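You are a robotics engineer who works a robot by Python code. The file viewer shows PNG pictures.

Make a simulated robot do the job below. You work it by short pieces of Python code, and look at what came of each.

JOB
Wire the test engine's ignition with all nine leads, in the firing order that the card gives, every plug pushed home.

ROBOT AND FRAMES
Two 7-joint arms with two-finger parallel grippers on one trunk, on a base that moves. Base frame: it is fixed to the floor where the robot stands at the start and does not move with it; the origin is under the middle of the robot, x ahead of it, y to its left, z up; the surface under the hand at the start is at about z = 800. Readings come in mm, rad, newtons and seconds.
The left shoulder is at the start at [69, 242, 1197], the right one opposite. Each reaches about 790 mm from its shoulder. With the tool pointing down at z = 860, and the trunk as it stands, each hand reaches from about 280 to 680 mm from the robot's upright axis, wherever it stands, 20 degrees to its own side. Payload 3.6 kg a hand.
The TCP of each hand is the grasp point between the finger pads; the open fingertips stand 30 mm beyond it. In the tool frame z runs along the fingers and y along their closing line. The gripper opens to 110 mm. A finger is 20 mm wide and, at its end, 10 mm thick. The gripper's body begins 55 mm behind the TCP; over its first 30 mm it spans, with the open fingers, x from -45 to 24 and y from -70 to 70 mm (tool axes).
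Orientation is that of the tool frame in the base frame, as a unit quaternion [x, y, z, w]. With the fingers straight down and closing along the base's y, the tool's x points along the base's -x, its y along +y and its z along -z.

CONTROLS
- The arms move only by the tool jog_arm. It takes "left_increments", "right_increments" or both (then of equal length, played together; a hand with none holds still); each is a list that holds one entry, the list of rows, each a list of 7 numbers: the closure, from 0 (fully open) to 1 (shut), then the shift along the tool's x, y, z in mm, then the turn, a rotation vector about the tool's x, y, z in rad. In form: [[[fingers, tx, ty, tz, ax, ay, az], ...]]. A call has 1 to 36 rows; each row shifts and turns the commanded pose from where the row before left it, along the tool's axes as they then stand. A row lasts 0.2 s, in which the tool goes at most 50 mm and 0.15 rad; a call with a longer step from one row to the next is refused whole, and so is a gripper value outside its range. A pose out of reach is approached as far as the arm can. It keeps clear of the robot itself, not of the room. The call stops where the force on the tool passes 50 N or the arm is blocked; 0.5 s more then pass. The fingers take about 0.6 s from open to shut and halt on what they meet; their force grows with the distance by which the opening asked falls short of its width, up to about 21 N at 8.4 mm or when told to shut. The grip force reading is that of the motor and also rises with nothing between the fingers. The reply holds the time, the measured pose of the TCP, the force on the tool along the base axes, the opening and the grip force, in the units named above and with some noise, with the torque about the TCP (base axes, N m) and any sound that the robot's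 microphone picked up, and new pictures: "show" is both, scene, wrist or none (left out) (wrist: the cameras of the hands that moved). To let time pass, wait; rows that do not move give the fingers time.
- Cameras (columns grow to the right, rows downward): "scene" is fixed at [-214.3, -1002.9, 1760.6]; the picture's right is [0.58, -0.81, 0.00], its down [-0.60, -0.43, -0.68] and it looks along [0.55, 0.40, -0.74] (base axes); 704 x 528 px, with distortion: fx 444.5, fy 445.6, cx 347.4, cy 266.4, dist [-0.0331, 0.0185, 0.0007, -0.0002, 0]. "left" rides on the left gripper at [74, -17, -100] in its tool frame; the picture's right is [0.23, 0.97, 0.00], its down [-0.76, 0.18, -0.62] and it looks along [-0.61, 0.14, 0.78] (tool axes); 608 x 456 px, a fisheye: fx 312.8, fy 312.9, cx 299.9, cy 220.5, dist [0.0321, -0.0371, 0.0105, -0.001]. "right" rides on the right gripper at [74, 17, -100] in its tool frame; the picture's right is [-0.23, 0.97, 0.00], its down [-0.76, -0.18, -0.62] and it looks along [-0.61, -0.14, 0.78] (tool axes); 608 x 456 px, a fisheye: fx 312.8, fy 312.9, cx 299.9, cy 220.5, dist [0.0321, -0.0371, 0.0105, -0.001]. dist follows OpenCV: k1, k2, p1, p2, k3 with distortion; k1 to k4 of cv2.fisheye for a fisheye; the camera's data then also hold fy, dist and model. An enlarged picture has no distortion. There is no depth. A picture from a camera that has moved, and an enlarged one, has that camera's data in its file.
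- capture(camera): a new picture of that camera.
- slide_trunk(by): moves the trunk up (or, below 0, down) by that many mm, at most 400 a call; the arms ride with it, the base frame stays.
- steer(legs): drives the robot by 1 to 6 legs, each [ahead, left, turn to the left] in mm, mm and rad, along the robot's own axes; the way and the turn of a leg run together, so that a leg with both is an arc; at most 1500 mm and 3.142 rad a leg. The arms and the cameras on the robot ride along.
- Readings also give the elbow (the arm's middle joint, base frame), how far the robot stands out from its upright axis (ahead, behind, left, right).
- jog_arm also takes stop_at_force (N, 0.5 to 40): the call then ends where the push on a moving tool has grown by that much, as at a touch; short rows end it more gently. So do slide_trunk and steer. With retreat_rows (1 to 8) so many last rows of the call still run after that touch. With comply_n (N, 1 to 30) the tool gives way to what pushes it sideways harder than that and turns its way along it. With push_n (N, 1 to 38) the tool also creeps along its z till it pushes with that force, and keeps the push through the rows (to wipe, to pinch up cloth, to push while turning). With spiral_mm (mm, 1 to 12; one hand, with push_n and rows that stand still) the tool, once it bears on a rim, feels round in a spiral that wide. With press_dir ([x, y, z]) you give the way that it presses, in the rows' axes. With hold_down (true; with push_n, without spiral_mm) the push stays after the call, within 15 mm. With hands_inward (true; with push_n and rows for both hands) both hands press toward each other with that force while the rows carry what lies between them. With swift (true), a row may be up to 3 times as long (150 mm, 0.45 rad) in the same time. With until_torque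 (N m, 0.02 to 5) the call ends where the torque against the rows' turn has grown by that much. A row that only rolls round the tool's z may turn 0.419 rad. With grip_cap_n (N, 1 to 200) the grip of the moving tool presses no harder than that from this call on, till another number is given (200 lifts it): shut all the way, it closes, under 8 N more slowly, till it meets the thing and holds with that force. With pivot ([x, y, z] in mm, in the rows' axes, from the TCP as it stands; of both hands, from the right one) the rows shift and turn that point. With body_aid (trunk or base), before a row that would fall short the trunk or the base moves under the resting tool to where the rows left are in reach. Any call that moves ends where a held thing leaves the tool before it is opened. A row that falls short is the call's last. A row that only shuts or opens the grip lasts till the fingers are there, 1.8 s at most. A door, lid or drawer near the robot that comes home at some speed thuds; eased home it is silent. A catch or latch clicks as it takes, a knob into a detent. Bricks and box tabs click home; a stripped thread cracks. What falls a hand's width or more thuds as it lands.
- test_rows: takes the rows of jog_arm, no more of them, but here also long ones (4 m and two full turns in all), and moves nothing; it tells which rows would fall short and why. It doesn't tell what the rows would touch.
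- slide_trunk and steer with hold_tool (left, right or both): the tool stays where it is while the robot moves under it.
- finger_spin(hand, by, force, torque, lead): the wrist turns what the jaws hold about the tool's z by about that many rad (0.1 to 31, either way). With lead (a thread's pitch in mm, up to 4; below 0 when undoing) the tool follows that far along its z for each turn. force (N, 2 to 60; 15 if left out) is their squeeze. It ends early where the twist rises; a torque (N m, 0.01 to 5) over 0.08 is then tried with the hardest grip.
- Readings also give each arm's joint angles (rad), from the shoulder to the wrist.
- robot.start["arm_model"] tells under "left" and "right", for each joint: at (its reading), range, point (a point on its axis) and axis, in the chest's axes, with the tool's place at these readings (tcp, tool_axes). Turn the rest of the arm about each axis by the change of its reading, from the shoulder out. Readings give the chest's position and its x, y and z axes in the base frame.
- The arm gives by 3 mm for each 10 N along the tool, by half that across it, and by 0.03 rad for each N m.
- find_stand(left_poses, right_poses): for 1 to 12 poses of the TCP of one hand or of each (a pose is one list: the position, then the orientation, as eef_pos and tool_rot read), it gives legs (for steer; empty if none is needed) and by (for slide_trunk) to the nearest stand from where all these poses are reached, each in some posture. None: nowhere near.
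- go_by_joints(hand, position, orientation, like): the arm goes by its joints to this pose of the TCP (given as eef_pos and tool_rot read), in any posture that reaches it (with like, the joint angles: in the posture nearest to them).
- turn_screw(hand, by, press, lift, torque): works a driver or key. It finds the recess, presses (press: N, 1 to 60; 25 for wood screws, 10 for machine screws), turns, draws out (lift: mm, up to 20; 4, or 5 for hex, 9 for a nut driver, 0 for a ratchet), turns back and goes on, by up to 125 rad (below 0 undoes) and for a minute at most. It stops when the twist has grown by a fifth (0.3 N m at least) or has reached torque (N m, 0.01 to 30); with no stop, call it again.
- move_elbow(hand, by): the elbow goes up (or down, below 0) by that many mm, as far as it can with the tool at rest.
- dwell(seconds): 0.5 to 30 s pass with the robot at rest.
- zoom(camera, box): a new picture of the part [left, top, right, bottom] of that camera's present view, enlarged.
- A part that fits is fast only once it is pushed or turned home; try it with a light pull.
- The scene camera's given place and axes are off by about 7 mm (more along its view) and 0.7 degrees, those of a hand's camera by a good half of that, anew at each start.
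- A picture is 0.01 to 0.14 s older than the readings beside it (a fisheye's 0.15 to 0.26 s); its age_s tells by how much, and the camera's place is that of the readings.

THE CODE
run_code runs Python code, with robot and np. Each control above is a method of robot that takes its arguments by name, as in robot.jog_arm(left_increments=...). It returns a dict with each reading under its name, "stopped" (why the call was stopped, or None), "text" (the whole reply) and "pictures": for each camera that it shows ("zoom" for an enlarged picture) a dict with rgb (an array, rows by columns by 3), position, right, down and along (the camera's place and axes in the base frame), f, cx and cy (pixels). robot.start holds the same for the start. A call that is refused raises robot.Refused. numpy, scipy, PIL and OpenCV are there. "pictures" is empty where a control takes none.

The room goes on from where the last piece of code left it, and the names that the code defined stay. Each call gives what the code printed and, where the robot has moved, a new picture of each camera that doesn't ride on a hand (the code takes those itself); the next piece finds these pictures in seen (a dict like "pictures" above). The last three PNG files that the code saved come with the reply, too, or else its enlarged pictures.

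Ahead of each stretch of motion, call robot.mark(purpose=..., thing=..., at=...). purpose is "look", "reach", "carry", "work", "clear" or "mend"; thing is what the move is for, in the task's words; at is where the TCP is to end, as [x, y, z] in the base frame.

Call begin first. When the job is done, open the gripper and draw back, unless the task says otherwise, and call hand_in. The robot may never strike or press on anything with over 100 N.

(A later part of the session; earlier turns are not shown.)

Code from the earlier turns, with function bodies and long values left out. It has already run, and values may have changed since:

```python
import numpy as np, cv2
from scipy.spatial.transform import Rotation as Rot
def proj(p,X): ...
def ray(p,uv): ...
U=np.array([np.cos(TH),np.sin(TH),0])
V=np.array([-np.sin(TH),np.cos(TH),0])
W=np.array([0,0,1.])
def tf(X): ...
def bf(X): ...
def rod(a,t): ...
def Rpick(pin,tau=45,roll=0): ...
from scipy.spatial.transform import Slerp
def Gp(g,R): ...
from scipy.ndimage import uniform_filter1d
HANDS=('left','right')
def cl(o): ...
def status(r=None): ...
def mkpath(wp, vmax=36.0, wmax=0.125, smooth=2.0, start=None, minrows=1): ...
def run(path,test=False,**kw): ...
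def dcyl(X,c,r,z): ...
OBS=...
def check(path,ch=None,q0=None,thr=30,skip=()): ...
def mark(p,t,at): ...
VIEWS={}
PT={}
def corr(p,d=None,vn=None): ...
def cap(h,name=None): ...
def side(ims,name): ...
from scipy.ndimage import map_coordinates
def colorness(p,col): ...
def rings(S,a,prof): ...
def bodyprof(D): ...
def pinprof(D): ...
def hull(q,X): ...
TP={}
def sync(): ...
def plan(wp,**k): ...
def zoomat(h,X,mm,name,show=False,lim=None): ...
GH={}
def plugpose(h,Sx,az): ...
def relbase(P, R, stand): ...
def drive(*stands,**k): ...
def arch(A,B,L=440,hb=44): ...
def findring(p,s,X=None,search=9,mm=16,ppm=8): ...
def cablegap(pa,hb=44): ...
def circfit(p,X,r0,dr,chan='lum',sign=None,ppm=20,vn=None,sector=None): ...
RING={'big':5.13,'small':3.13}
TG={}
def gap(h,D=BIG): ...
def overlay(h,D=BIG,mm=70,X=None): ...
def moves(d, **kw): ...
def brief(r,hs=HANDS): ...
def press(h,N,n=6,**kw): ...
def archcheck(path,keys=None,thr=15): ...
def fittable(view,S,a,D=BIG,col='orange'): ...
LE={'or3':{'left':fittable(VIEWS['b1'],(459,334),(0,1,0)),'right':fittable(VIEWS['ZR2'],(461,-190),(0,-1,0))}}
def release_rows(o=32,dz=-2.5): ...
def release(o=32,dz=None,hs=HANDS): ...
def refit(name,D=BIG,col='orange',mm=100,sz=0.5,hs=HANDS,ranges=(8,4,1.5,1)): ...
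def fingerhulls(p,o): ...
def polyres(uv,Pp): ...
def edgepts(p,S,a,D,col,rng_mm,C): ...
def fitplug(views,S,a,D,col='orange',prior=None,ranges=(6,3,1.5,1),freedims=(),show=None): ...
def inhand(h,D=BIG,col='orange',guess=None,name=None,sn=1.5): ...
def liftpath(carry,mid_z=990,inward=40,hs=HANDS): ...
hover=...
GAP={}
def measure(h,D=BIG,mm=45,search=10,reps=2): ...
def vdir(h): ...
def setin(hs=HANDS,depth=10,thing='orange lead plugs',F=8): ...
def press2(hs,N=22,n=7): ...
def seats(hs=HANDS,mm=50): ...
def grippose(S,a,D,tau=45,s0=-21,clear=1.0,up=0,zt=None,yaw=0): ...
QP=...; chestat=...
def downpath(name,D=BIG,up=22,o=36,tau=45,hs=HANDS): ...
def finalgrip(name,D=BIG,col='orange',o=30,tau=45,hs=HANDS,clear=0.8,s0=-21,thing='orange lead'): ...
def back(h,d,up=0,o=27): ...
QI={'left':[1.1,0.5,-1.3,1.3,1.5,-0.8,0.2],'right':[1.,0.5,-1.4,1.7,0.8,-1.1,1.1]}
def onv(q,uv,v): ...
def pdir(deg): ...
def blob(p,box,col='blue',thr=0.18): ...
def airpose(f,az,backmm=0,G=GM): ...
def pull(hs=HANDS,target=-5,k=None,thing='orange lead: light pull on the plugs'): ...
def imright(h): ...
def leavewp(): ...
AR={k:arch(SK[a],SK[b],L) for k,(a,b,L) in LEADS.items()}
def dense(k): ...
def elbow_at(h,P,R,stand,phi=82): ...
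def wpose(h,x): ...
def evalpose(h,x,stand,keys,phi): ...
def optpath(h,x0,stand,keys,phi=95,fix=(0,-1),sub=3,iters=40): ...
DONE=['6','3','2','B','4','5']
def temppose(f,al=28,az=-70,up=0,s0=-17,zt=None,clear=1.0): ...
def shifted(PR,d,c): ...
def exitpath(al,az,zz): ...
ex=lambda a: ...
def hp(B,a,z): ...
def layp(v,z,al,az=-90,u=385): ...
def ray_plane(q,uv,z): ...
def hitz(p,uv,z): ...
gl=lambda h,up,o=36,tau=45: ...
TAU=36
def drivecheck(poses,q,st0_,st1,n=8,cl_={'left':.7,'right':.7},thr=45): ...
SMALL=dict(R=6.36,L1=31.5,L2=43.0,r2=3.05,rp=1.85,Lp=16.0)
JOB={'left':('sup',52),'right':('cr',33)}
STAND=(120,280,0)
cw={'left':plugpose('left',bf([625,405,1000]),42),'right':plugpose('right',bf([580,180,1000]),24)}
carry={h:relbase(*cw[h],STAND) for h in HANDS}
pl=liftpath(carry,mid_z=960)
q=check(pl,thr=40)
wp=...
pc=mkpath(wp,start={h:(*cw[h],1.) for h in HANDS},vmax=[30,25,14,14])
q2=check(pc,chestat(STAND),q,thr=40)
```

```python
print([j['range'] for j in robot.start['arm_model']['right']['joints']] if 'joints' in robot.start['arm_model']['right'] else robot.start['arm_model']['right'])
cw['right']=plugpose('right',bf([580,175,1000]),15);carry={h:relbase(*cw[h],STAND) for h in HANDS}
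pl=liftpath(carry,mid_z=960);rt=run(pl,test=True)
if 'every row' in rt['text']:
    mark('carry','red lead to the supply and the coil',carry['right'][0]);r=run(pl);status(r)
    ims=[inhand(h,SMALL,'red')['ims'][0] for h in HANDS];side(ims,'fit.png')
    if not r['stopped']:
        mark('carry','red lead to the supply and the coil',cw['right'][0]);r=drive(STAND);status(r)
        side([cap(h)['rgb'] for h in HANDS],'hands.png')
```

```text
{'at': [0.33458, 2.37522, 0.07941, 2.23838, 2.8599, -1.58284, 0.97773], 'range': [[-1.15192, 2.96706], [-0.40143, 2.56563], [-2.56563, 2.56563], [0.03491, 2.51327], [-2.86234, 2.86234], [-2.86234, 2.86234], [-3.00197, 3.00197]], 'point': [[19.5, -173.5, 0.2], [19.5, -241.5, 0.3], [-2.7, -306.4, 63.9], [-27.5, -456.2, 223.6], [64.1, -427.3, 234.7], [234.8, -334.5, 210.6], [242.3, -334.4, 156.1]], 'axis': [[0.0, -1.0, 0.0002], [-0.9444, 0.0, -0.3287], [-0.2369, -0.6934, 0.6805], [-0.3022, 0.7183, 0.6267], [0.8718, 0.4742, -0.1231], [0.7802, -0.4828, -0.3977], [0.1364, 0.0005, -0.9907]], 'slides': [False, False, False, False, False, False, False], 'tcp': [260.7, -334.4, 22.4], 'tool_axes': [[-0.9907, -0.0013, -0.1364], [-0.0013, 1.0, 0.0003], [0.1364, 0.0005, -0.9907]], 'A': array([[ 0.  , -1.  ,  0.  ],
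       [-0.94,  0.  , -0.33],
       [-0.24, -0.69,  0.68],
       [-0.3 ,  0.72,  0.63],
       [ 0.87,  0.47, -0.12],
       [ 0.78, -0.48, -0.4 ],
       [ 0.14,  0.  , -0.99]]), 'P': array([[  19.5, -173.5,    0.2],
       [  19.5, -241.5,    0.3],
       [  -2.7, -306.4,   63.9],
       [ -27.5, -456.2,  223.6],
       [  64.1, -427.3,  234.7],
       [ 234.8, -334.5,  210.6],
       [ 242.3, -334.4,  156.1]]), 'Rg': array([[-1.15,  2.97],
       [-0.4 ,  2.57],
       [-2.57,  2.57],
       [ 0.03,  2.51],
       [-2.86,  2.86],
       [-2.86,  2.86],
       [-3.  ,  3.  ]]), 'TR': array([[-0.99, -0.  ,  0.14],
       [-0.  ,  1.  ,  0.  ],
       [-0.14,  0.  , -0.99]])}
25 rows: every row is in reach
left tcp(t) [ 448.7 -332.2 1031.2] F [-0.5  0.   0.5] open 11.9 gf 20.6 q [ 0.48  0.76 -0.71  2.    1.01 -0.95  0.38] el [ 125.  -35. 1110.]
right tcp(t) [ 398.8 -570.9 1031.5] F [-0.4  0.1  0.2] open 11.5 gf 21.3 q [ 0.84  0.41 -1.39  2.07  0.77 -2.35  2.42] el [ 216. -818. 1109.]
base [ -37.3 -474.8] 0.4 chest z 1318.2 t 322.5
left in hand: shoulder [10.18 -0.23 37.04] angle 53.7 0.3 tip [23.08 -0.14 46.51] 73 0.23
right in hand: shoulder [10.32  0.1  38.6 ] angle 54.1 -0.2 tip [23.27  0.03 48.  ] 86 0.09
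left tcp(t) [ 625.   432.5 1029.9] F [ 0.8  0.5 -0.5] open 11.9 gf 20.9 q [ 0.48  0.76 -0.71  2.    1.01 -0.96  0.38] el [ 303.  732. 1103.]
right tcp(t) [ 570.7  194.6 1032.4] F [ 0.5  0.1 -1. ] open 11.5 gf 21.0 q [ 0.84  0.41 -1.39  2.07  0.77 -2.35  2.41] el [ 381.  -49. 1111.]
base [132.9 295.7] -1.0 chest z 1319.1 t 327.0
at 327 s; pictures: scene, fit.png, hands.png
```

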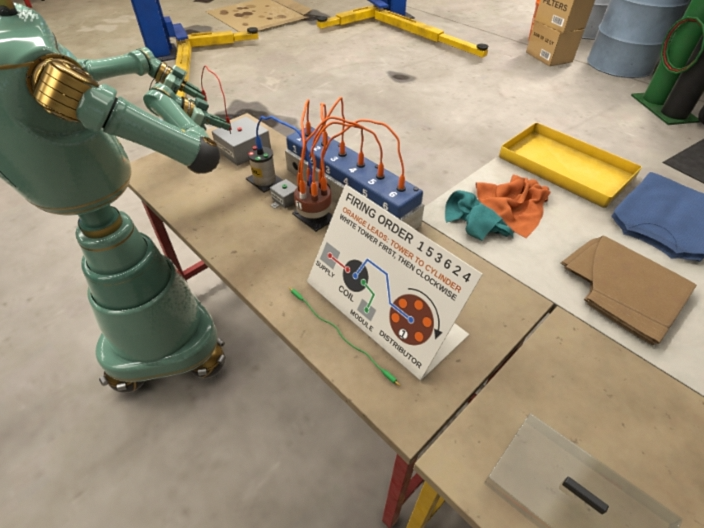

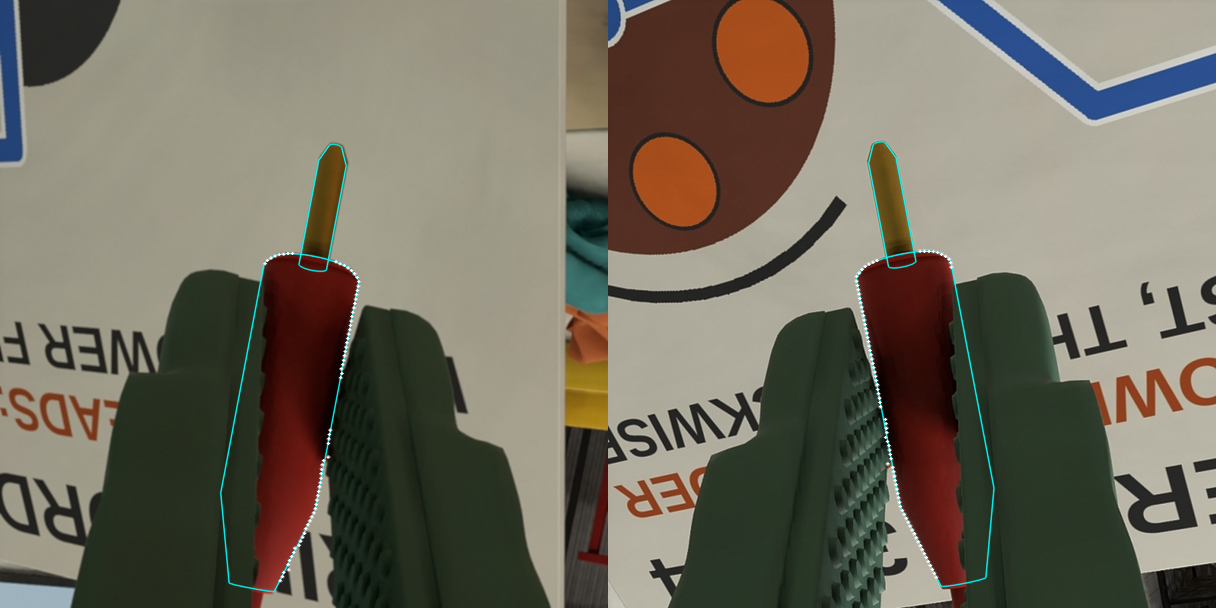

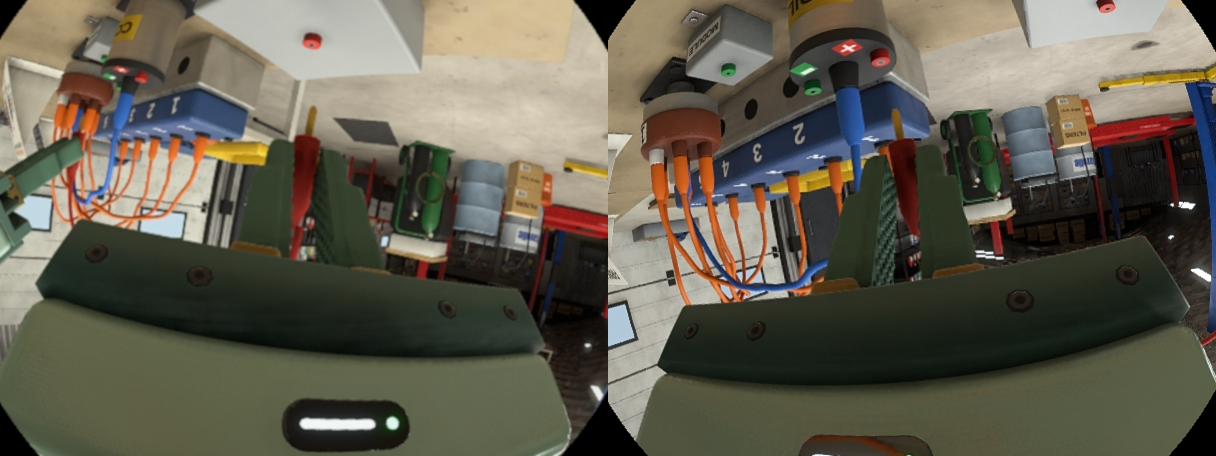

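```python
def tri(rays):
    A=sum(np.eye(3)-np.outer(d,d) for o,d in rays);b=sum((np.eye(3)-np.outer(d,d))@o for o,d in rays);X=np.linalg.solve(A,b)
    return X,[round(float(np.linalg.norm(np.cross(X-o,d))),2) for o,d in rays]
ims=[];RAYS={}
for s in('sup','cr'):
    RAYS[s]=[]
    for h in HANDS:
        z=zoomat(h,PT[s],40,'st_%s_%s'%(s,h));Y,uv,sc,im=findring(z,s,PT[s],search=9,mm=16);o=circfit(z,Y,3.18,0.5,sign=1);o2=circfit(z,Y,2.4,0.5,sign=-1);o3=circfit(z,Y,6.8,1.2)
        print(s,h,'sc %.2f'%sc,[(tf(x[0]-PT[s]).round(2),np.round(x[1:],3)) if x else None for x in(o,o2,o3)])
        c=corr(z)['position'];d=(o[0] if o else Y)-c;RAYS[s].append((c,d/np.linalg.norm(d)));ims.append(im)
    X,e=tri(RAYS[s]);print(s,'stereo',tf(X),tf(X-PT[s]),e)
side(ims,'p.png')
```

```text
sup left sc 0.98 [(array([-0.18,  3.9 ,  0.  ]), array([  3.2 , 120.  ,   0.02])), (array([-0.19,  3.91,  0.  ]), array([  2.37, 120.  ,   0.04])), (array([-0.7 ,  4.34,  0.  ]), array([  7.85, 115.  ,   0.03]))]
sup right sc 0.97 [(array([1.02, 4.51, 0.  ]), array([  3.16, 120.  ,   0.02])), (array([1.01, 4.51, 0.  ]), array([  2.46, 120.  ,   0.03])), (array([0.5 , 4.39, 0.  ]), array([  7.8 , 109.  ,   0.07]))]
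sup stereo [716.08 347.03 891.61] [-0.28  4.07  0.41] [0.27, 0.27]
cr left sc 0.59 [(array([-0.18,  8.77,  0.  ]), array([ 3.12, 77.  ,  0.07])), (array([-0.47,  9.54,  0.  ]), array([  2.22, 104.  ,   0.08])), (array([-0.78, 10.41,  0.  ]), array([ 6.97, 91.  ,  0.08]))]
cr right sc 0.99 [(array([1.48, 4.78, 0.  ]), array([  3.14, 120.  ,   0.03])), (array([1.48, 4.78, 0.  ]), array([  2.48, 120.  ,   0.03])), (array([0.9 , 5.04, 0.  ]), array([  6.95, 116.  ,   0.02]))]
cr stereo [657.65 158.12 921.18] [ 1.65  4.66 -0.8 ] [0.61, 0.61]
at 327 s; pictures: p.png
```

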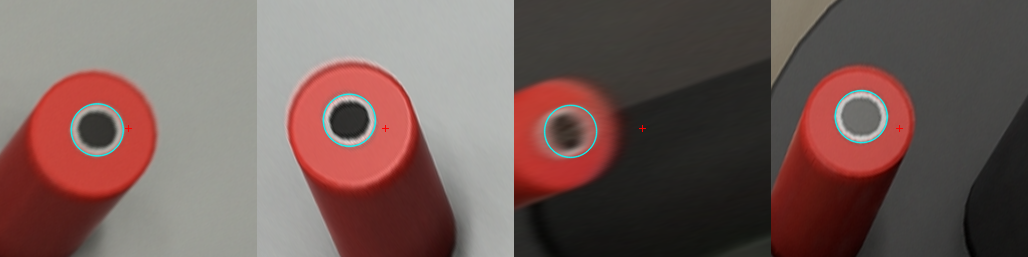

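```python
PT0={k:np.array(v) for k,v in PT.items()}
PT['sup']=bf([716.2,347.1,891.4]);PT['cr']=bf([657.2,158.2,921.8])
RING['small']=3.16
wp={'left':[plugpose('left',bf([695,372,972]),50),hover('left',35),hover('left',8)],
    'right':[plugpose('right',bf([636,174,988]),31),hover('right',35,3),hover('right',8)]}
pc=plan(wp,vmax=[28,22,13]);q2=check(pc,thr=40);rt=run(pc,test=True)
if 'every row' in rt['text']:
    mark('carry','red lead to the supply and the coil',wp['right'][-1][0]);r=run(pc);status(r)
    for h in HANDS:measure(h,SMALL,mm=32,search=6)
    side([overlay(h,SMALL,55) for h in HANDS]+[zoomat('left',PT['cr']+8*W,55,'x_cr')['rgb']],'ov.png')
```

```text
check 9 {'hands': (69.7, 7), ('right', 'finger', 'coil'): (16.0, 9), ('left', 'finger', 'supply'): (34.6, 9)}
9 rows: every row is in reach
left tcp(t) [701.4 363.6 946.7] F [ 0.3  0.3 -1.2] open 11.9 gf 20.6 q [ 0.69  0.45 -0.89  1.38  1.27 -0.73 -0.23] el [ 369.  647. 1092.]
right tcp(t) [635.5 170.2 977.6] F [-0.2 -0.6  0.1] open 11.5 gf 20.8 q [ 0.85  0.29 -1.35  1.65  0.69 -2.21  2.5 ] el [ 392.  -10. 1108.]
base [132.8 295.3] -1.0 chest z 1317.9 t 329.2
left sup score 0.95 r 3.172 n 120 res 0.024 vs map [ 0.35 -5.54  0.23] gap [ 1.39 -3.8  -9.21] along 3.9 side -1.2 tilt 0.2
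left sup score 0.94 r 3.173 n 120 res 0.023 vs map [ 0.32 -5.51  0.25] gap [ 1.36 -3.77 -9.19] along 3.8 side -1.3 tilt 0.2
right cr score 0.97 r 3.076 n 120 res 0.032 vs map [ 1.34 -6.55 -1.54] gap [ 1.87 -4.17 -9.85] along 3.8 side -2.5 tilt 0.2
right cr score 0.97 r 3.076 n 120 res 0.031 vs map [ 1.36 -6.56 -1.55] gap [ 1.88 -4.19 -9.86] along 3.9 side -2.5 tilt 0.2
at 329 s; pictures: scene, ov.png
```

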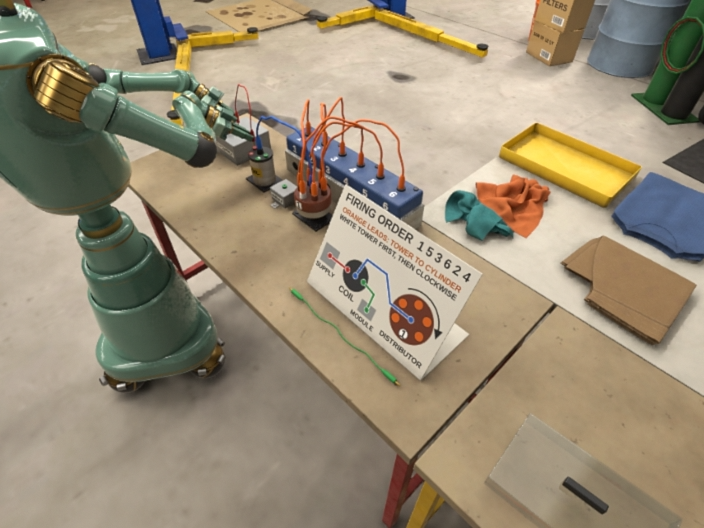

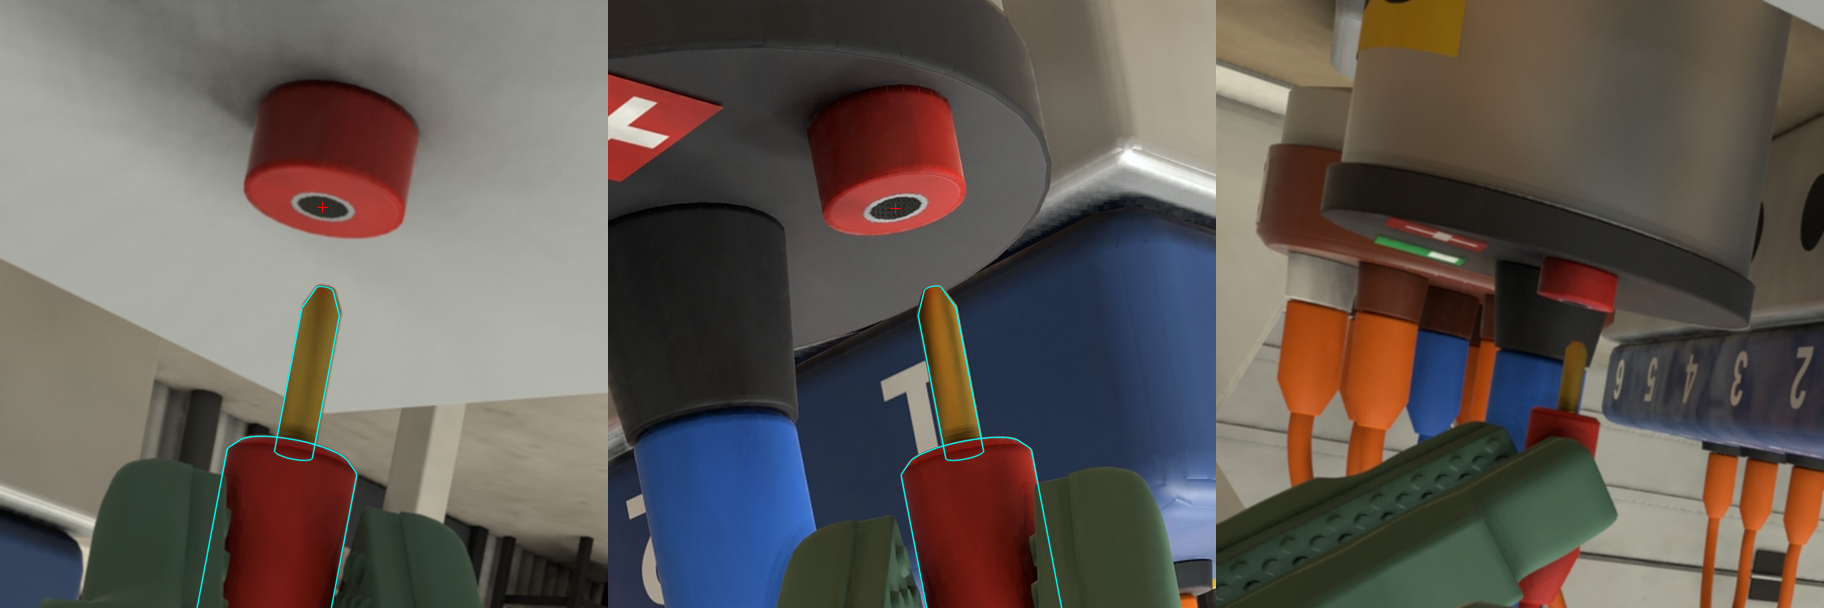

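```python
zx=VIEWS['x_cr'];qx=corr(zx)
def upcrop(z,c,w=70,k=5,marks=()):
    im=np.asarray(z['rgb']).astype(np.uint8);x0,y0=int(c[0]-w),int(c[1]-w);im=cv2.resize(im[y0:y0+2*w,x0:x0+2*w],None,fx=k,fy=k,interpolation=cv2.INTER_CUBIC)
    for pts,col in marks:cv2.polylines(im,[np.round(((np.asarray(pts)-[x0,y0]+0.5)*k-0.5)*8).astype(np.int32)],True,col,1,cv2.LINE_AA,3)
    return im,(x0,y0,k)
sync();P,R=TP['right'];S=P+R@GH['right'][0];a=R@GH['right'][1];tip=S+16*a
ms=[(hull(qx,rings(S,a,pinprof(SMALL))),(0,255,255)),(hull(qx,rings(S,a,bodyprof(SMALL))),(0,255,255)),(hull(qx,rings(TG['right'],W,[(0,7),(-8,7)])),(255,255,0))]
im,o=upcrop(zx,(360,345),w=90,k=4,marks=ms);im0,_=upcrop(zx,(360,345),w=90,k=4);print(o,proj(qx,tip),proj(qx,TG['right']),zx['f'],np.linalg.norm(tip-qx['position']),tf(tip-qx['position']))
side([im,np.clip(im0.astype(float)*1.8,0,255)],'x.png')
```

```text
(270, 255, 4) [[355.88 341.01]] [[369.62 301.52]] 1038.9 296.73406184381633 [  43.21 -292.72  -22.3 ]
at 329 s; pictures: x.png
```

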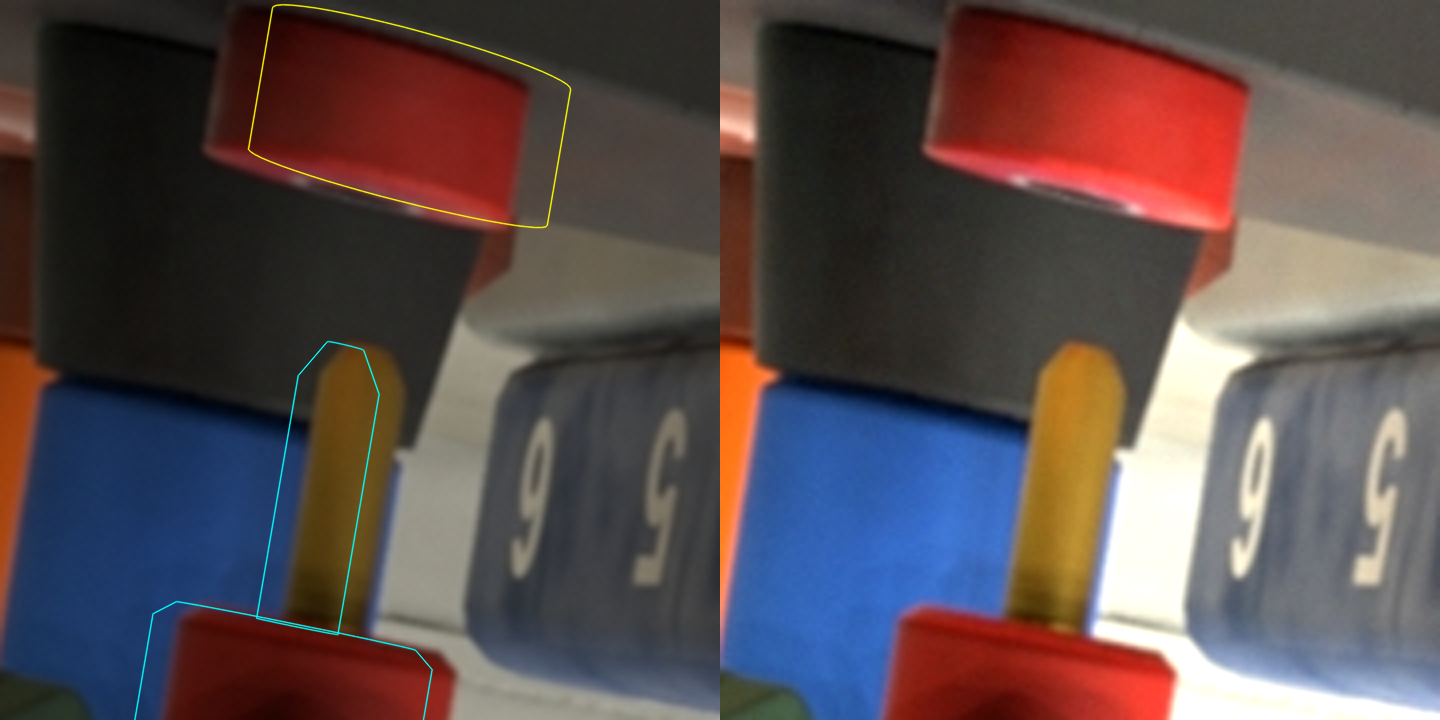

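```python
def dirto(c,X):d=X-c;return c,d/np.linalg.norm(d)
qr=corr(cap('right'));cR=qr['position']
T_,e1=tri([dirto(cR,tip),ray(qx,(361.6,340.9))]);S_,e2=tri([dirto(cR,TG['right']),ray(qx,(359.1,303.6))])
g=S_-T_;print('tri gap',tf(g),e1,e2,'tip shift',tf(T_-tip),'socket shift',tf(S_-TG['right']),'along %.2f side %.2f'%(g@vdir('right'),g@np.cross(W,vdir('right'))))
GX=g
for h in HANDS:
    s=JOB[h][0];out=[]
    for k in range(2):
        z=zoomat(h,TG[h],32,'c_'+h);c=corr(z)['position'];X=TG[h]
        o=circfit(z,X,3.16,0.5,sign=1);o2=circfit(z,X,2.42,0.45,sign=-1);Rc=7.9 if s=='sup' else 6.95
        # collar width from its two side edges, 3 mm under the top
        d=(X-c)*[1,1,0];d/=np.linalg.norm(d);n=np.cross(W,d);C=colorness(z,'red');es=[]
        for dz in np.arange(1.5,6,0.5):
            t=np.arange(-11,11,0.02);uv=proj(corr(z),X-dz*W+np.outer(t,n));im=np.asarray(z['rgb']).astype(np.float32);G=cv2.GaussianBlur(im[...,1]+im[...,2]-0*im[...,0],(0,0),1.0);G=cv2.GaussianBlur(im[...,0]-im[...,1],(0,0),1.0)
            v=map_coordinates(G,[uv[:,1],uv[:,0]],order=1);gr=np.gradient(uniform_filter1d(v,9));e=[]
            for sg in(-1,1):
                m=(np.abs(t-sg*Rc)<1.2);w=np.maximum(-sg*gr*m-0.5*(-sg*gr*m).max(),0);e.append((t*w).sum()/w.sum())
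            es.append(e)
        es=np.array(es);print(h,s,'dist %.1f'%np.linalg.norm(X-c),'outer %.3f inner %.3f mid %.3f'%(o[1],o2[1],(o[1]+o2[1])/2),'collar %.3f centre %.2f'%(np.median(es[:,1]-es[:,0])/2,np.median(es.mean(1))))
```

```text
tri gap [-1.39 -1.47 -8.21] [0.05, 0.05] [0.08, 0.08] tip shift [ 1.13 -0.91 -0.45] socket shift [-2.14  1.81  1.2 ] along -0.36 side -1.99
left sup dist 160.5 outer 3.156 inner 2.422 mid 2.789 collar 7.987 centre -0.01
left sup dist 160.5 outer 3.155 inner 2.421 mid 2.788 collar 7.989 centre -0.01
right cr dist 157.0 outer 3.161 inner 2.503 mid 2.832 collar 7.119 centre 0.01
right cr dist 157.0 outer 3.161 inner 2.503 mid 2.832 collar 7.121 centre 0.01
at 329 s; pictures: 1209_zoom.png, 1211_zoom.png, 1213_zoom.png
```

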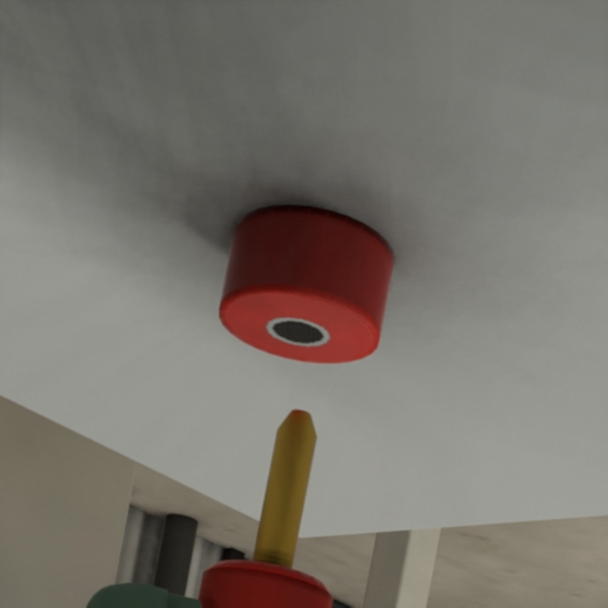

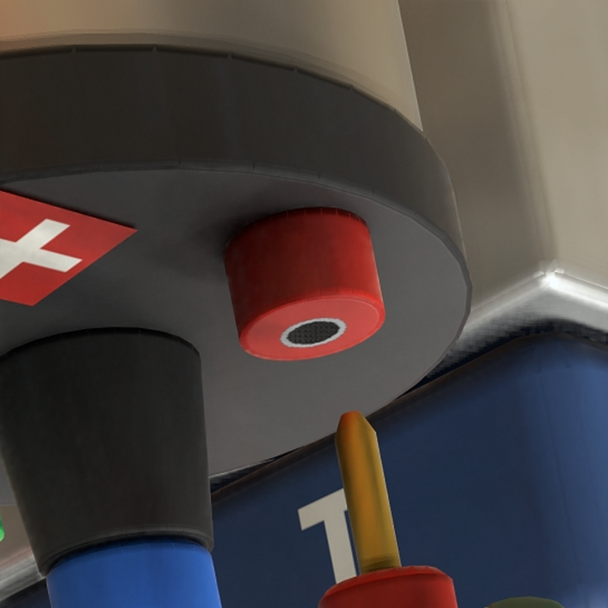

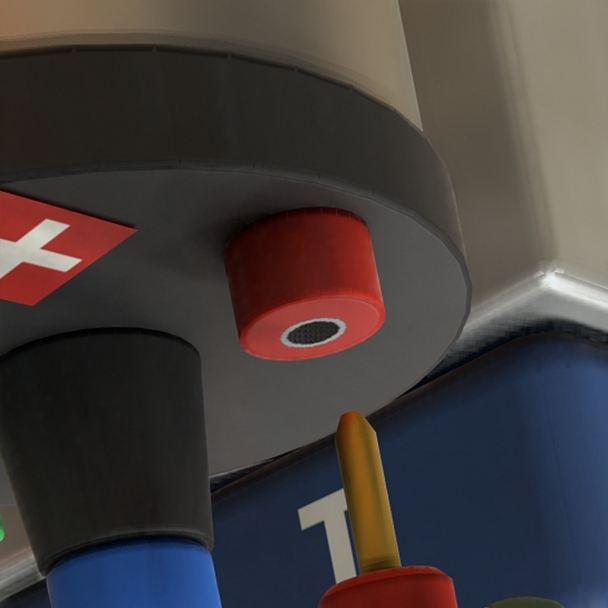

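```python
GAP['right']=GX.copy();dl=vdir('left');GAP['left']=2.2*dl-1.45*np.cross(W,dl)-8.5*W
BIAS={'left':0,'right':0};print(tf(GAP['left']),tf(GAP['right']))
r=setin(depth=9,F=6,thing='red lead plugs')
side([zoomat(h,TG[h],40,'seat'+h)['rgb'] for h in HANDS]+[zoomat('left',PT['cr']+8*W,55,'x_cr2')['rgb']],'seat.png')
```

```text
[ 0.21 -2.63 -8.5 ] [-1.39 -1.47 -8.21]
stopped: None
  left tcp [701.  361.7 931.7] F [1.5 0.2 3.3] meanF None M [-0.01, -0.08, -0.02] open 11.9
  right tcp [634.3 167.2 959.7] F [1.1 0.6 2.1] meanF None M [-0.01, -0.12, 0.02] open 11.5
  > left joints allow a turn about the tool's z of: [6.109, -3.665]
  > right joints allow a turn about the tool's z of: [1.396, -6.109]
   left along force 0.8 side 1.3
   right along force 0.6 side 1.1
at 331 s; pictures: scene, seat.png
```

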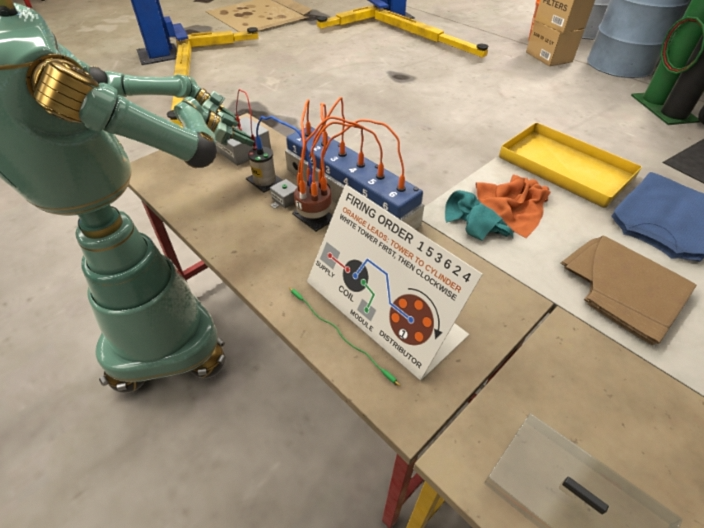

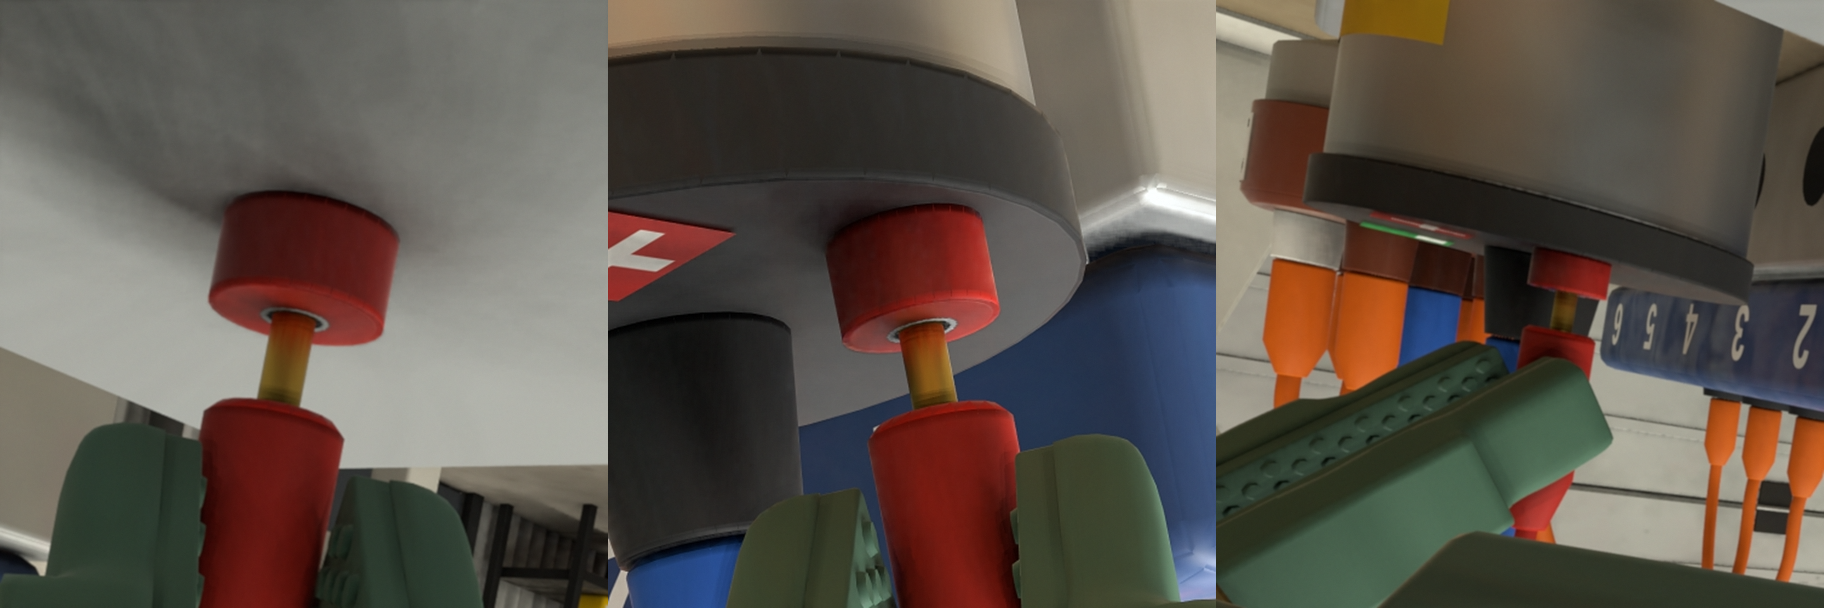

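```python
mark('work','red lead plugs: press home',TP['right'][0]-8*W)
r=press2(HANDS,N=19,n=8)
side([zoomat(h,TG[h],40,'seat'+h)['rgb'] for h in HANDS]+[zoomat('left',PT['cr']+8*W,55,'x_cr2')['rgb']],'seat.png')
```

```text
stopped: None
  left tcp [700.3 362.  922.5] F [ 0.4  1.9 18.2] meanF [ 0.7  1.2 11.8] M [-0.31, -0.16, 0.05] open 11.9
  right tcp [633.5 167.2 953.1] F [-0.2  2.4 20.1] meanF [ 0.7  2.4 11.5] M [-0.33, -0.3, 0.03] open 11.5
  > left joints allow a turn about the tool's z of: [6.283, -3.665]
  > right joints allow a turn about the tool's z of: [1.396, -6.109]
  > heard: snap, snap
at 332 s; pictures: scene, seat.png
```

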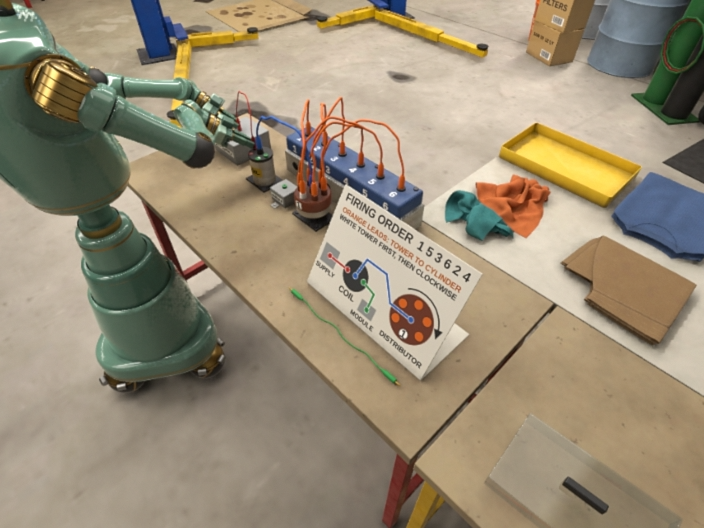

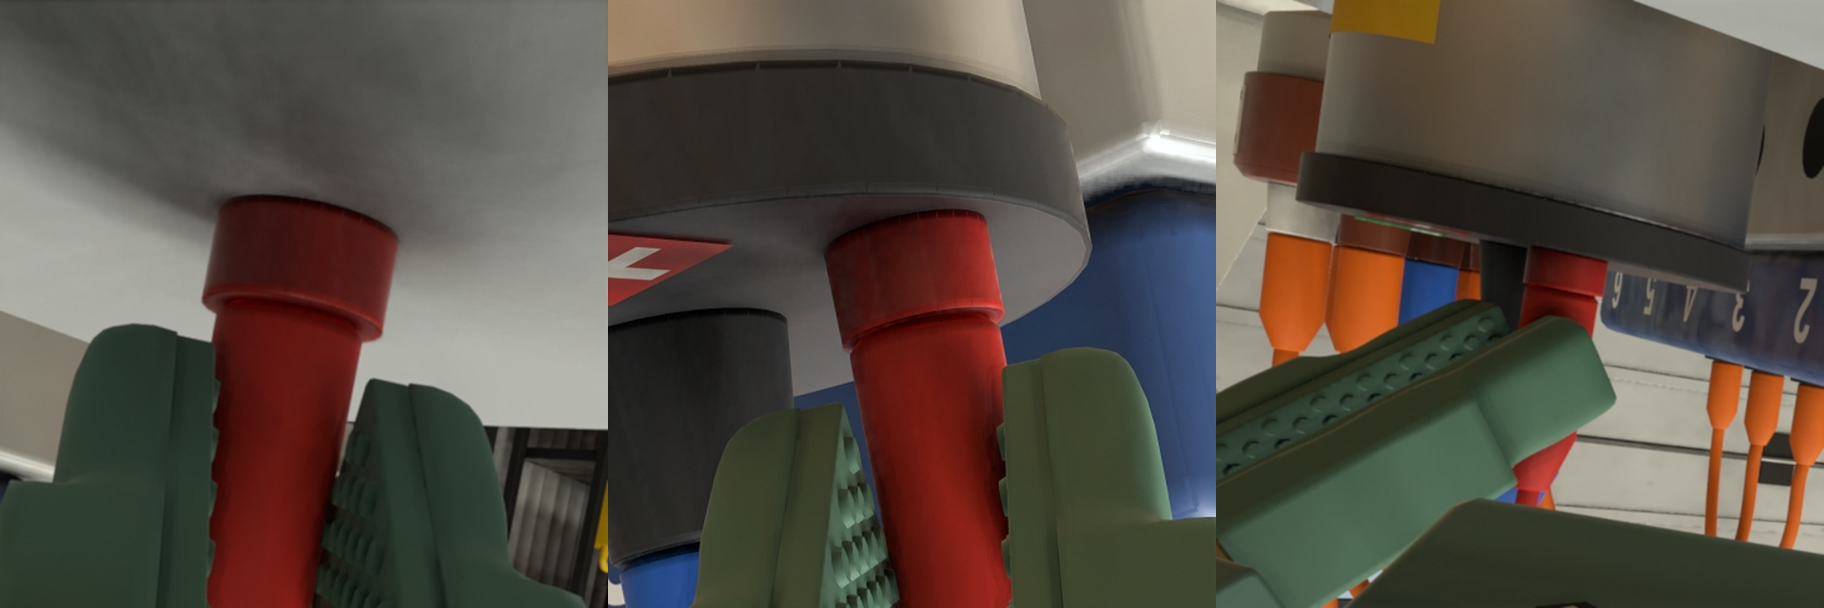

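```python
r=pull(target=-4,k={'left':2.1,'right':2.2},thing='red lead: light pull on the plugs')
side([zoomat(h,TG[h],40,'seat'+h)['rgb'] for h in HANDS]+[zoomat('left',PT['cr']+8*W,55,'x_cr2')['rgb']],'seat.png')
```

```text
stopped: None
  left tcp [701.4 360.9 923.9] F [1.4 0.2 1.3] meanF [1.2 0.2 1.1] M [-0.05, -0.09, 0.02] open 11.9
  right tcp [635.5 167.2 955.3] F [ 0.1  2.6 -2.6] meanF [ 1.1  2.1 -3.3] M [0.12, -0.02, 0.05] open 11.5
  > left joints allow a turn about the tool's z of: [6.283, -3.665]
  > right joints allow a turn about the tool's z of: [1.396, -6.109]
{'left': 1.6, 'right': 2.07}
stopped: None
  left tcp [701.8 360.6 924.2] F [-1.4 -0.8 -7.2] meanF [-0.8 -0.5 -5.8] M [0.09, 0.13, -0.06] open 11.9
  right tcp [635.6 167.2 955.4] F [-0.3  3.3 -3. ] meanF [ 0.   3.  -2.4] M [0.12, -0.04, 0.06] open 11.5
  > left joints allow a turn about the tool's z of: [6.283, -3.665]
rise {'left': 1.7, 'right': 2.3}
at 335 s; pictures: scene, seat.png
```

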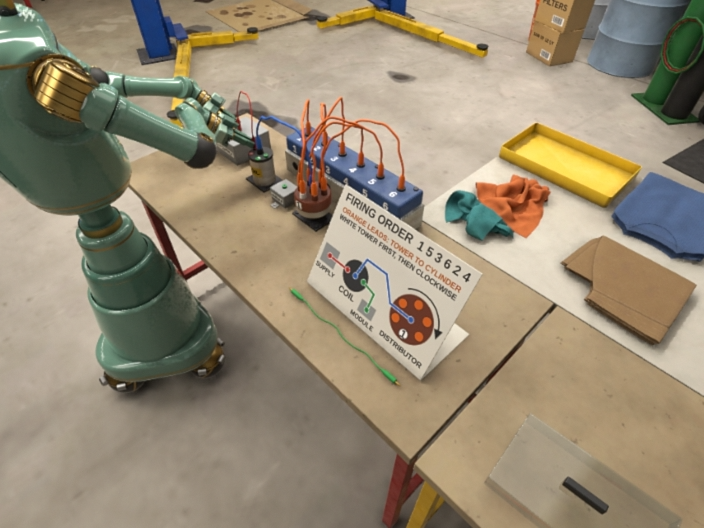

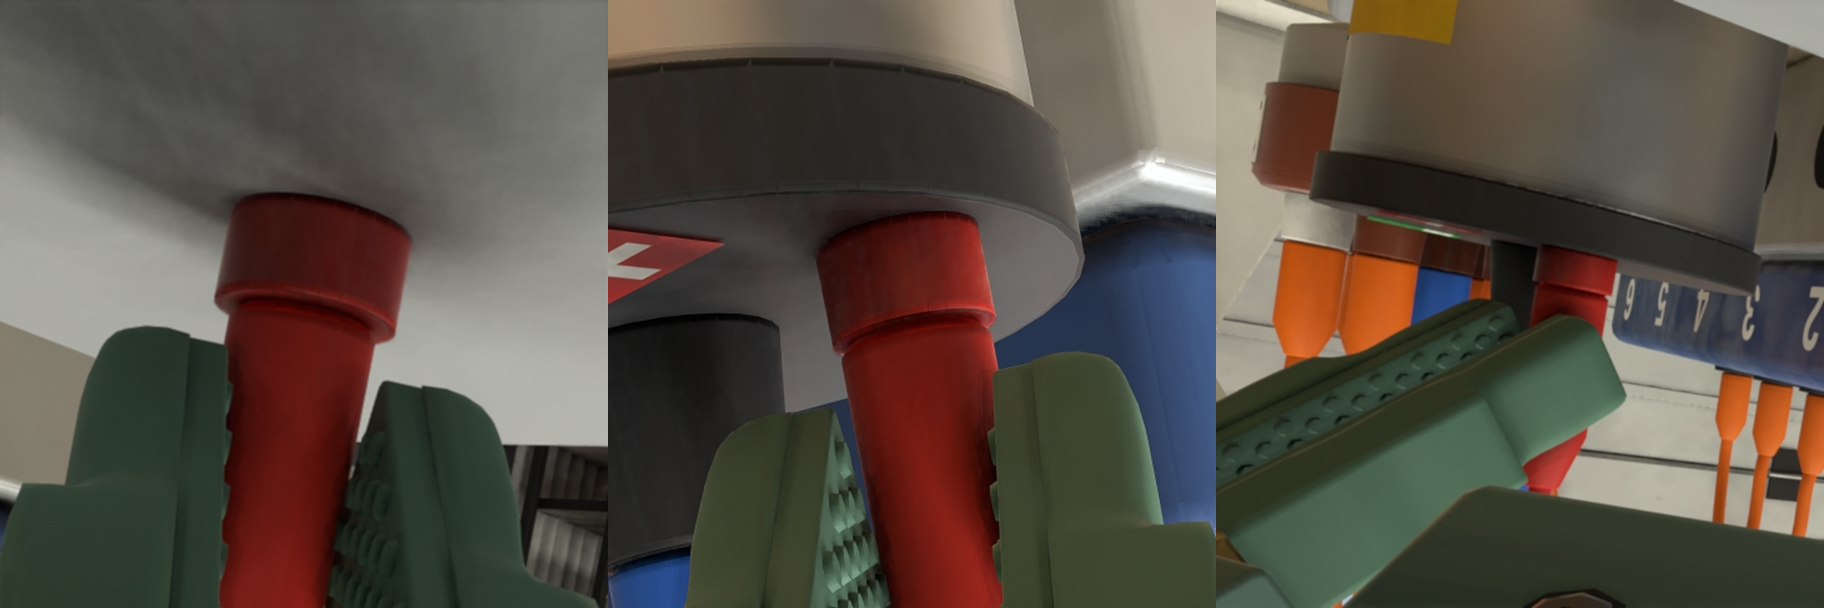

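```python
sync()
for h in HANDS:print(h,'seated shoulder',tf(TP[h][0]+TP[h][1]@GH[h][0]),'map',tf(PT0[JOB[h][0]]))
PT['sup'],PT['cr']=PT0['sup'],PT0['cr']
AR['R']=arch(tf(PT['cr']),tf(PT['sup']),362);DONE.append('R')
OBS['coil']=lambda X:np.minimum(dcyl(X,(656,121.5),44,915),dcyl(X,(656,121.5),10.5,935))
LE['green']['left']['S']=bf([406.3,-347,806.36])
STAND=(0,-540,0)
for tl,tr in[(29,29),(32,28),(32,32),(36,24)]:
    p={h:[(*grippose(LE['green'][h]['S'],LE['green'][h]['a'],SMALL,tau=t,yaw=y,s0=-23),cl(26))]*2 for h,t,y in(('left',tl,-14),('right',tr,14))};print(tl,tr,end=' ');qg=check(p,chestat(STAND),QP,thr=45,skip=('table',))
print(qg)
GHs=dict(GH)
def nomGH(tau,s0=-23,d=5.8):
    a=np.array([np.cos(np.radians(tau)),0,np.sin(np.radians(tau))]);n=np.array([a[2],0,-a[0]]);return (np.array([-10,0,30.])-s0*a+d*n,a)
GH['left']=nomGH(31);GH['right']=nomGH(29);print(GH)
for st_ in[(90,-40,0),(90,-120,0)]:
  for azl in(-20,-33):
    for wait,azr in[((545,-85,905),-25),((560,-110,960),-30),((520,-90,890),-20)]:
        p={'left':[(*plugpose('left',PT['cg'],azl),1.)],'right':[(*plugpose('right',bf(wait),azr),1.)]}
        print(st_,azl,wait,azr,cablegap(p),end=' ');q=check(p,chestat(st_),{'left':[0.9,0.4,-1.4,1.7,0.7,-2.1,2.3],'right':QI['right']},thr=30);archcheck(p,thr=25)
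  print(q)
GH.update(GHs)
```

```text
left seated shoulder [714.88 343.42 892.27] map [716.36 342.96 891.2 ]
right seated shoulder [654.88 154.15 922.67] map [656.   153.46 921.98]
29 29 check 1 {('left', 'finger', 'card'): (22.8, 1), ('left', 'body', 'card'): (25.3, 1), ('right', 'finger', 'card'): (21.8, 0), ('right', 'body', 'card'): (24.6, 1), 'hands': (32.8, 1)}
32 28 check 1 {('left', 'finger', 'card'): (23.3, 0), ('left', 'body', 'card'): (23.9, 0), ('right', 'finger', 'card'): (21.6, 0), ('right', 'body', 'card'): (25.0, 1), 'hands': (26.5, 1)}
32 32 check 1 {('left', 'finger', 'card'): (23.3, 0), ('left', 'body', 'card'): (23.9, 0), ('right', 'finger', 'card'): (22.4, 1), ('right', 'body', 'card'): (23.3, 1), 'hands': (13.0, 0)}
36 24 check 1 {('left', 'finger', 'card'): (24.1, 1), ('left', 'body', 'card'): (22.0, 0), ('right', 'finger', 'card'): (20.9, 0), ('right', 'body', 'card'): (26.5, 1), 'hands': (29.1, 0)}
{'left': array([ 1.1 ,  0.2 , -1.98,  1.31,  1.48, -1.91,  0.25]), 'right': array([ 1.11,  0.34, -1.9 ,  1.43,  1.41, -1.71,  0.08])}
{'left': (array([12.7 ,  0.  , 36.87]), array([0.86, 0.  , 0.52])), 'right': (array([12.93,  0.  , 36.08]), array([0.87, 0.  , 0.48]))}
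(90, -40, 0) -20 (545, -85, 905) -25 [208] check 0 {('left', 'finger', 'coil'): (9.7, 0), 'hands': (27.4, 0)}
arches {('left', 'B'): (3.3, 0, [656.0, 122.0, 945.0])}
(90, -40, 0) -20 (560, -110, 960) -30 [225] check 0 {('left', 'finger', 'coil'): (9.7, 0), 'hands': (42.4, 0)}
arches {('left', 'B'): (3.3, 0, [656.0, 122.0, 945.0])}
(90, -40, 0) -20 (520, -90, 890) -20 [227] check 0 {('left', 'finger', 'coil'): (9.7, 0), 'hands': (40.6, 0)}
arches {('left', 'B'): (3.3, 0, [656.0, 122.0, 945.0])}
(90, -40, 0) -33 (545, -85, 905) -25 [208] check 0 {('left', 'finger', 'coil'): (11.1, 0), 'hands': (7.6, 0)}
arches {('left', 'B'): (5.1, 0, [656.0, 122.0, 945.0])}
(90, -40, 0) -33 (560, -110, 960) -30 [225] check 0 {('left', 'finger', 'coil'): (11.1, 0), 'hands': (7.0, 0)}
arches {('left', 'B'): (5.1, 0, [656.0, 122.0, 945.0])}
(90, -40, 0) -33 (520, -90, 890) -20 [227] check 0 {('left', 'finger', 'coil'): (11.1, 0), 'hands': (29.5, 0)}
arches {('left', 'B'): (5.1, 0, [656.0, 122.0, 945.0])}
{'left': array([ 0.9 ,  0.2 , -1.43,  1.35,  0.53, -1.99,  2.46]), 'right': array([ 0.49,  0.57, -1.37,  1.91, -0.19, -1.15,  1.67])}
(90, -120, 0) -20 (545, -85, 905) -25 [208] check 0 {('left', 'finger', 'coil'): (9.7, 0), 'hands': (27.4, 0)}
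arches {('left', 'B'): (3.3, 0, [656.0, 122.0, 945.0])}
(90, -120, 0) -20 (560, -110, 960) -30 [225] check 0 {('left', 'finger', 'coil'): (9.7, 0), 'hands': (42.4, 0)}
arches {('left', 'B'): (3.3, 0, [656.0, 122.0, 945.0])}
(90, -120, 0) -20 (520, -90, 890) -20 [227] check 0 {('left', 'finger', 'coil'): (9.7, 0), 'hands': (40.6, 0)}
arches {('left', 'B'): (3.3, 0, [656.0, 122.0, 945.0])}
(90, -120, 0) -33 (545, -85, 905) -25 [208] check 0 {('left', 'finger', 'coil'): (11.1, 0), 'hands': (7.6, 0)}
arches {('left', 'B'): (5.1, 0, [656.0, 122.0, 945.0])}
(90, -120, 0) -33 (560, -110, 960) -30 [225] check 0 {('left', 'finger', 'coil'): (11.1, 0), 'hands': (7.0, 0)}
arches {('left', 'B'): (5.1, 0, [656.0, 122.0, 945.0])}
(90, -120, 0) -33 (520, -90, 890) -20 [227] check 0 {('left', 'finger', 'coil'): (11.1, 0), 'hands': (29.5, 0)}
arches {('left', 'B'): (5.1, 0, [656.0, 122.0, 945.0])}
{'left': array([ 0.9 ,  0.43, -1.44,  1.52,  0.51, -1.9 ,  2.42]), 'right': array([ 0.53,  0.33, -1.43,  1.77, -0.15, -1.28,  1.69])}
at 335 s; pictures: none, as the robot has not moved
```

```python
TAU=29;YAW={'left':-14,'right':14};STAND=(0,-540,0)
sync()
pre={'left':Gp([372,-335,1045],Rpick(rod(W,np.radians(-12))@V,18)),'right':Gp([372,-745,1045],Rpick(rod(W,np.radians(12))@-V,18))}
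prer={h:relbase(*pre[h],STAND) for h in HANDS}
def mid(h,t,P0=None,up=0,out=0):
    A=back(h,100,20);R=Slerp([0,1],Rot.from_matrix([A[1],prer[h][1]]))([t]).as_matrix()[0];return (A[0]*(1-t)+prer[h][0]*t+up*W+out*U,R,cl(24+10*t))
def mkretreat():
    return {'left':[back('left',40,0,22),back('left',100,20,24),mid('left',0.5,up=25),(*prer['left'],cl(34))],
            'right':[back('right',40,0,19),back('right',100,20,24),mid('right',0.5,up=25,out=-10),(*prer['right'],cl(34))]}
pr=plan(mkretreat(),vmax=[20,32,38,38]);q=check(pr);archcheck(pr,thr=30);print(q);run(pr,test=True)
drivecheck(prer,q,(132.8,295.3,0),STAND,n=12,thr=50)
for t in np.linspace(0,1,12):
    d=bf([(STAND[0]-132.8)*t,(STAND[1]-295.3)*t,0]);archcheck({h:[(prer[h][0]+d,prer[h][1],.7)] for h in HANDS},thr=60)
```

```text
check 27 {('left', 'finger', 'supply'): (11.5, 0), ('right', 'finger', 'coil'): (10.9, 0), 'hands': (70.6, 0)}
arches {('left', 'R'): (-9.2, 1, [716.0, 343.0, 916.0]), ('right', 'B'): (6.6, 0, [656.0, 122.0, 945.0]), ('right', 'R'): (-9.0, 0, [656.0, 153.0, 947.0])}
{'left': array([ 1.39,  0.71, -1.55,  2.15,  2.12, -2.35,  0.52]), 'right': array([ 1.13,  0.67, -1.25,  2.14,  2.38, -2.84,  0.82])}
27 rows: right hand would fall short: row 16, 17, 18, 19, 20, 21, 22, 23, 24, 25, 26 (row 16: the arm would meet the robot's body; short by 7.0 mm and 0.122 rad; another posture of the arm reaches the last pose; with body_aid the robot looks for a place from which the rows are in reach)
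[133. 295.   0.] check 0 {'hands': (164.6, 0)}
arches {}
[121. 219.   0.] check 0 {'hands': (164.6, 0)}
arches {}
[109. 143.   0.] check 0 {'hands': (164.6, 0)}
arches {}
[97. 67.  0.] check 0 {'hands': (164.6, 0)}
arches {}
[85. -8.  0.] check 0 {'hands': (164.6, 0)}
[ 72. -84.   0.] check 0 {'hands': (164.6, 0)}
[  60. -160.    0.] check 0 {'hands': (164.6, 0)}
[  48. -236.    0.] check 0 {'hands': (164.6, 0)}
[  36. -312.    0.] check 0 {'hands': (164.6, 0)}
arches {}
[  24. -388.    0.] check 0 {'hands': (164.6, 0)}
arches {}
[  12. -464.    0.] check 0 {'hands': (164.6, 0)}
arches {}
[   0. -540.    0.] check 0 {'hands': (164.6, 0)}
arches {}
arches {}
arches {}
arches {}
arches {}
arches {}
arches {}
arches {}
arches {}
arches {}
arches {}
arches {}
arches {}
at 335 s; pictures: scene
```

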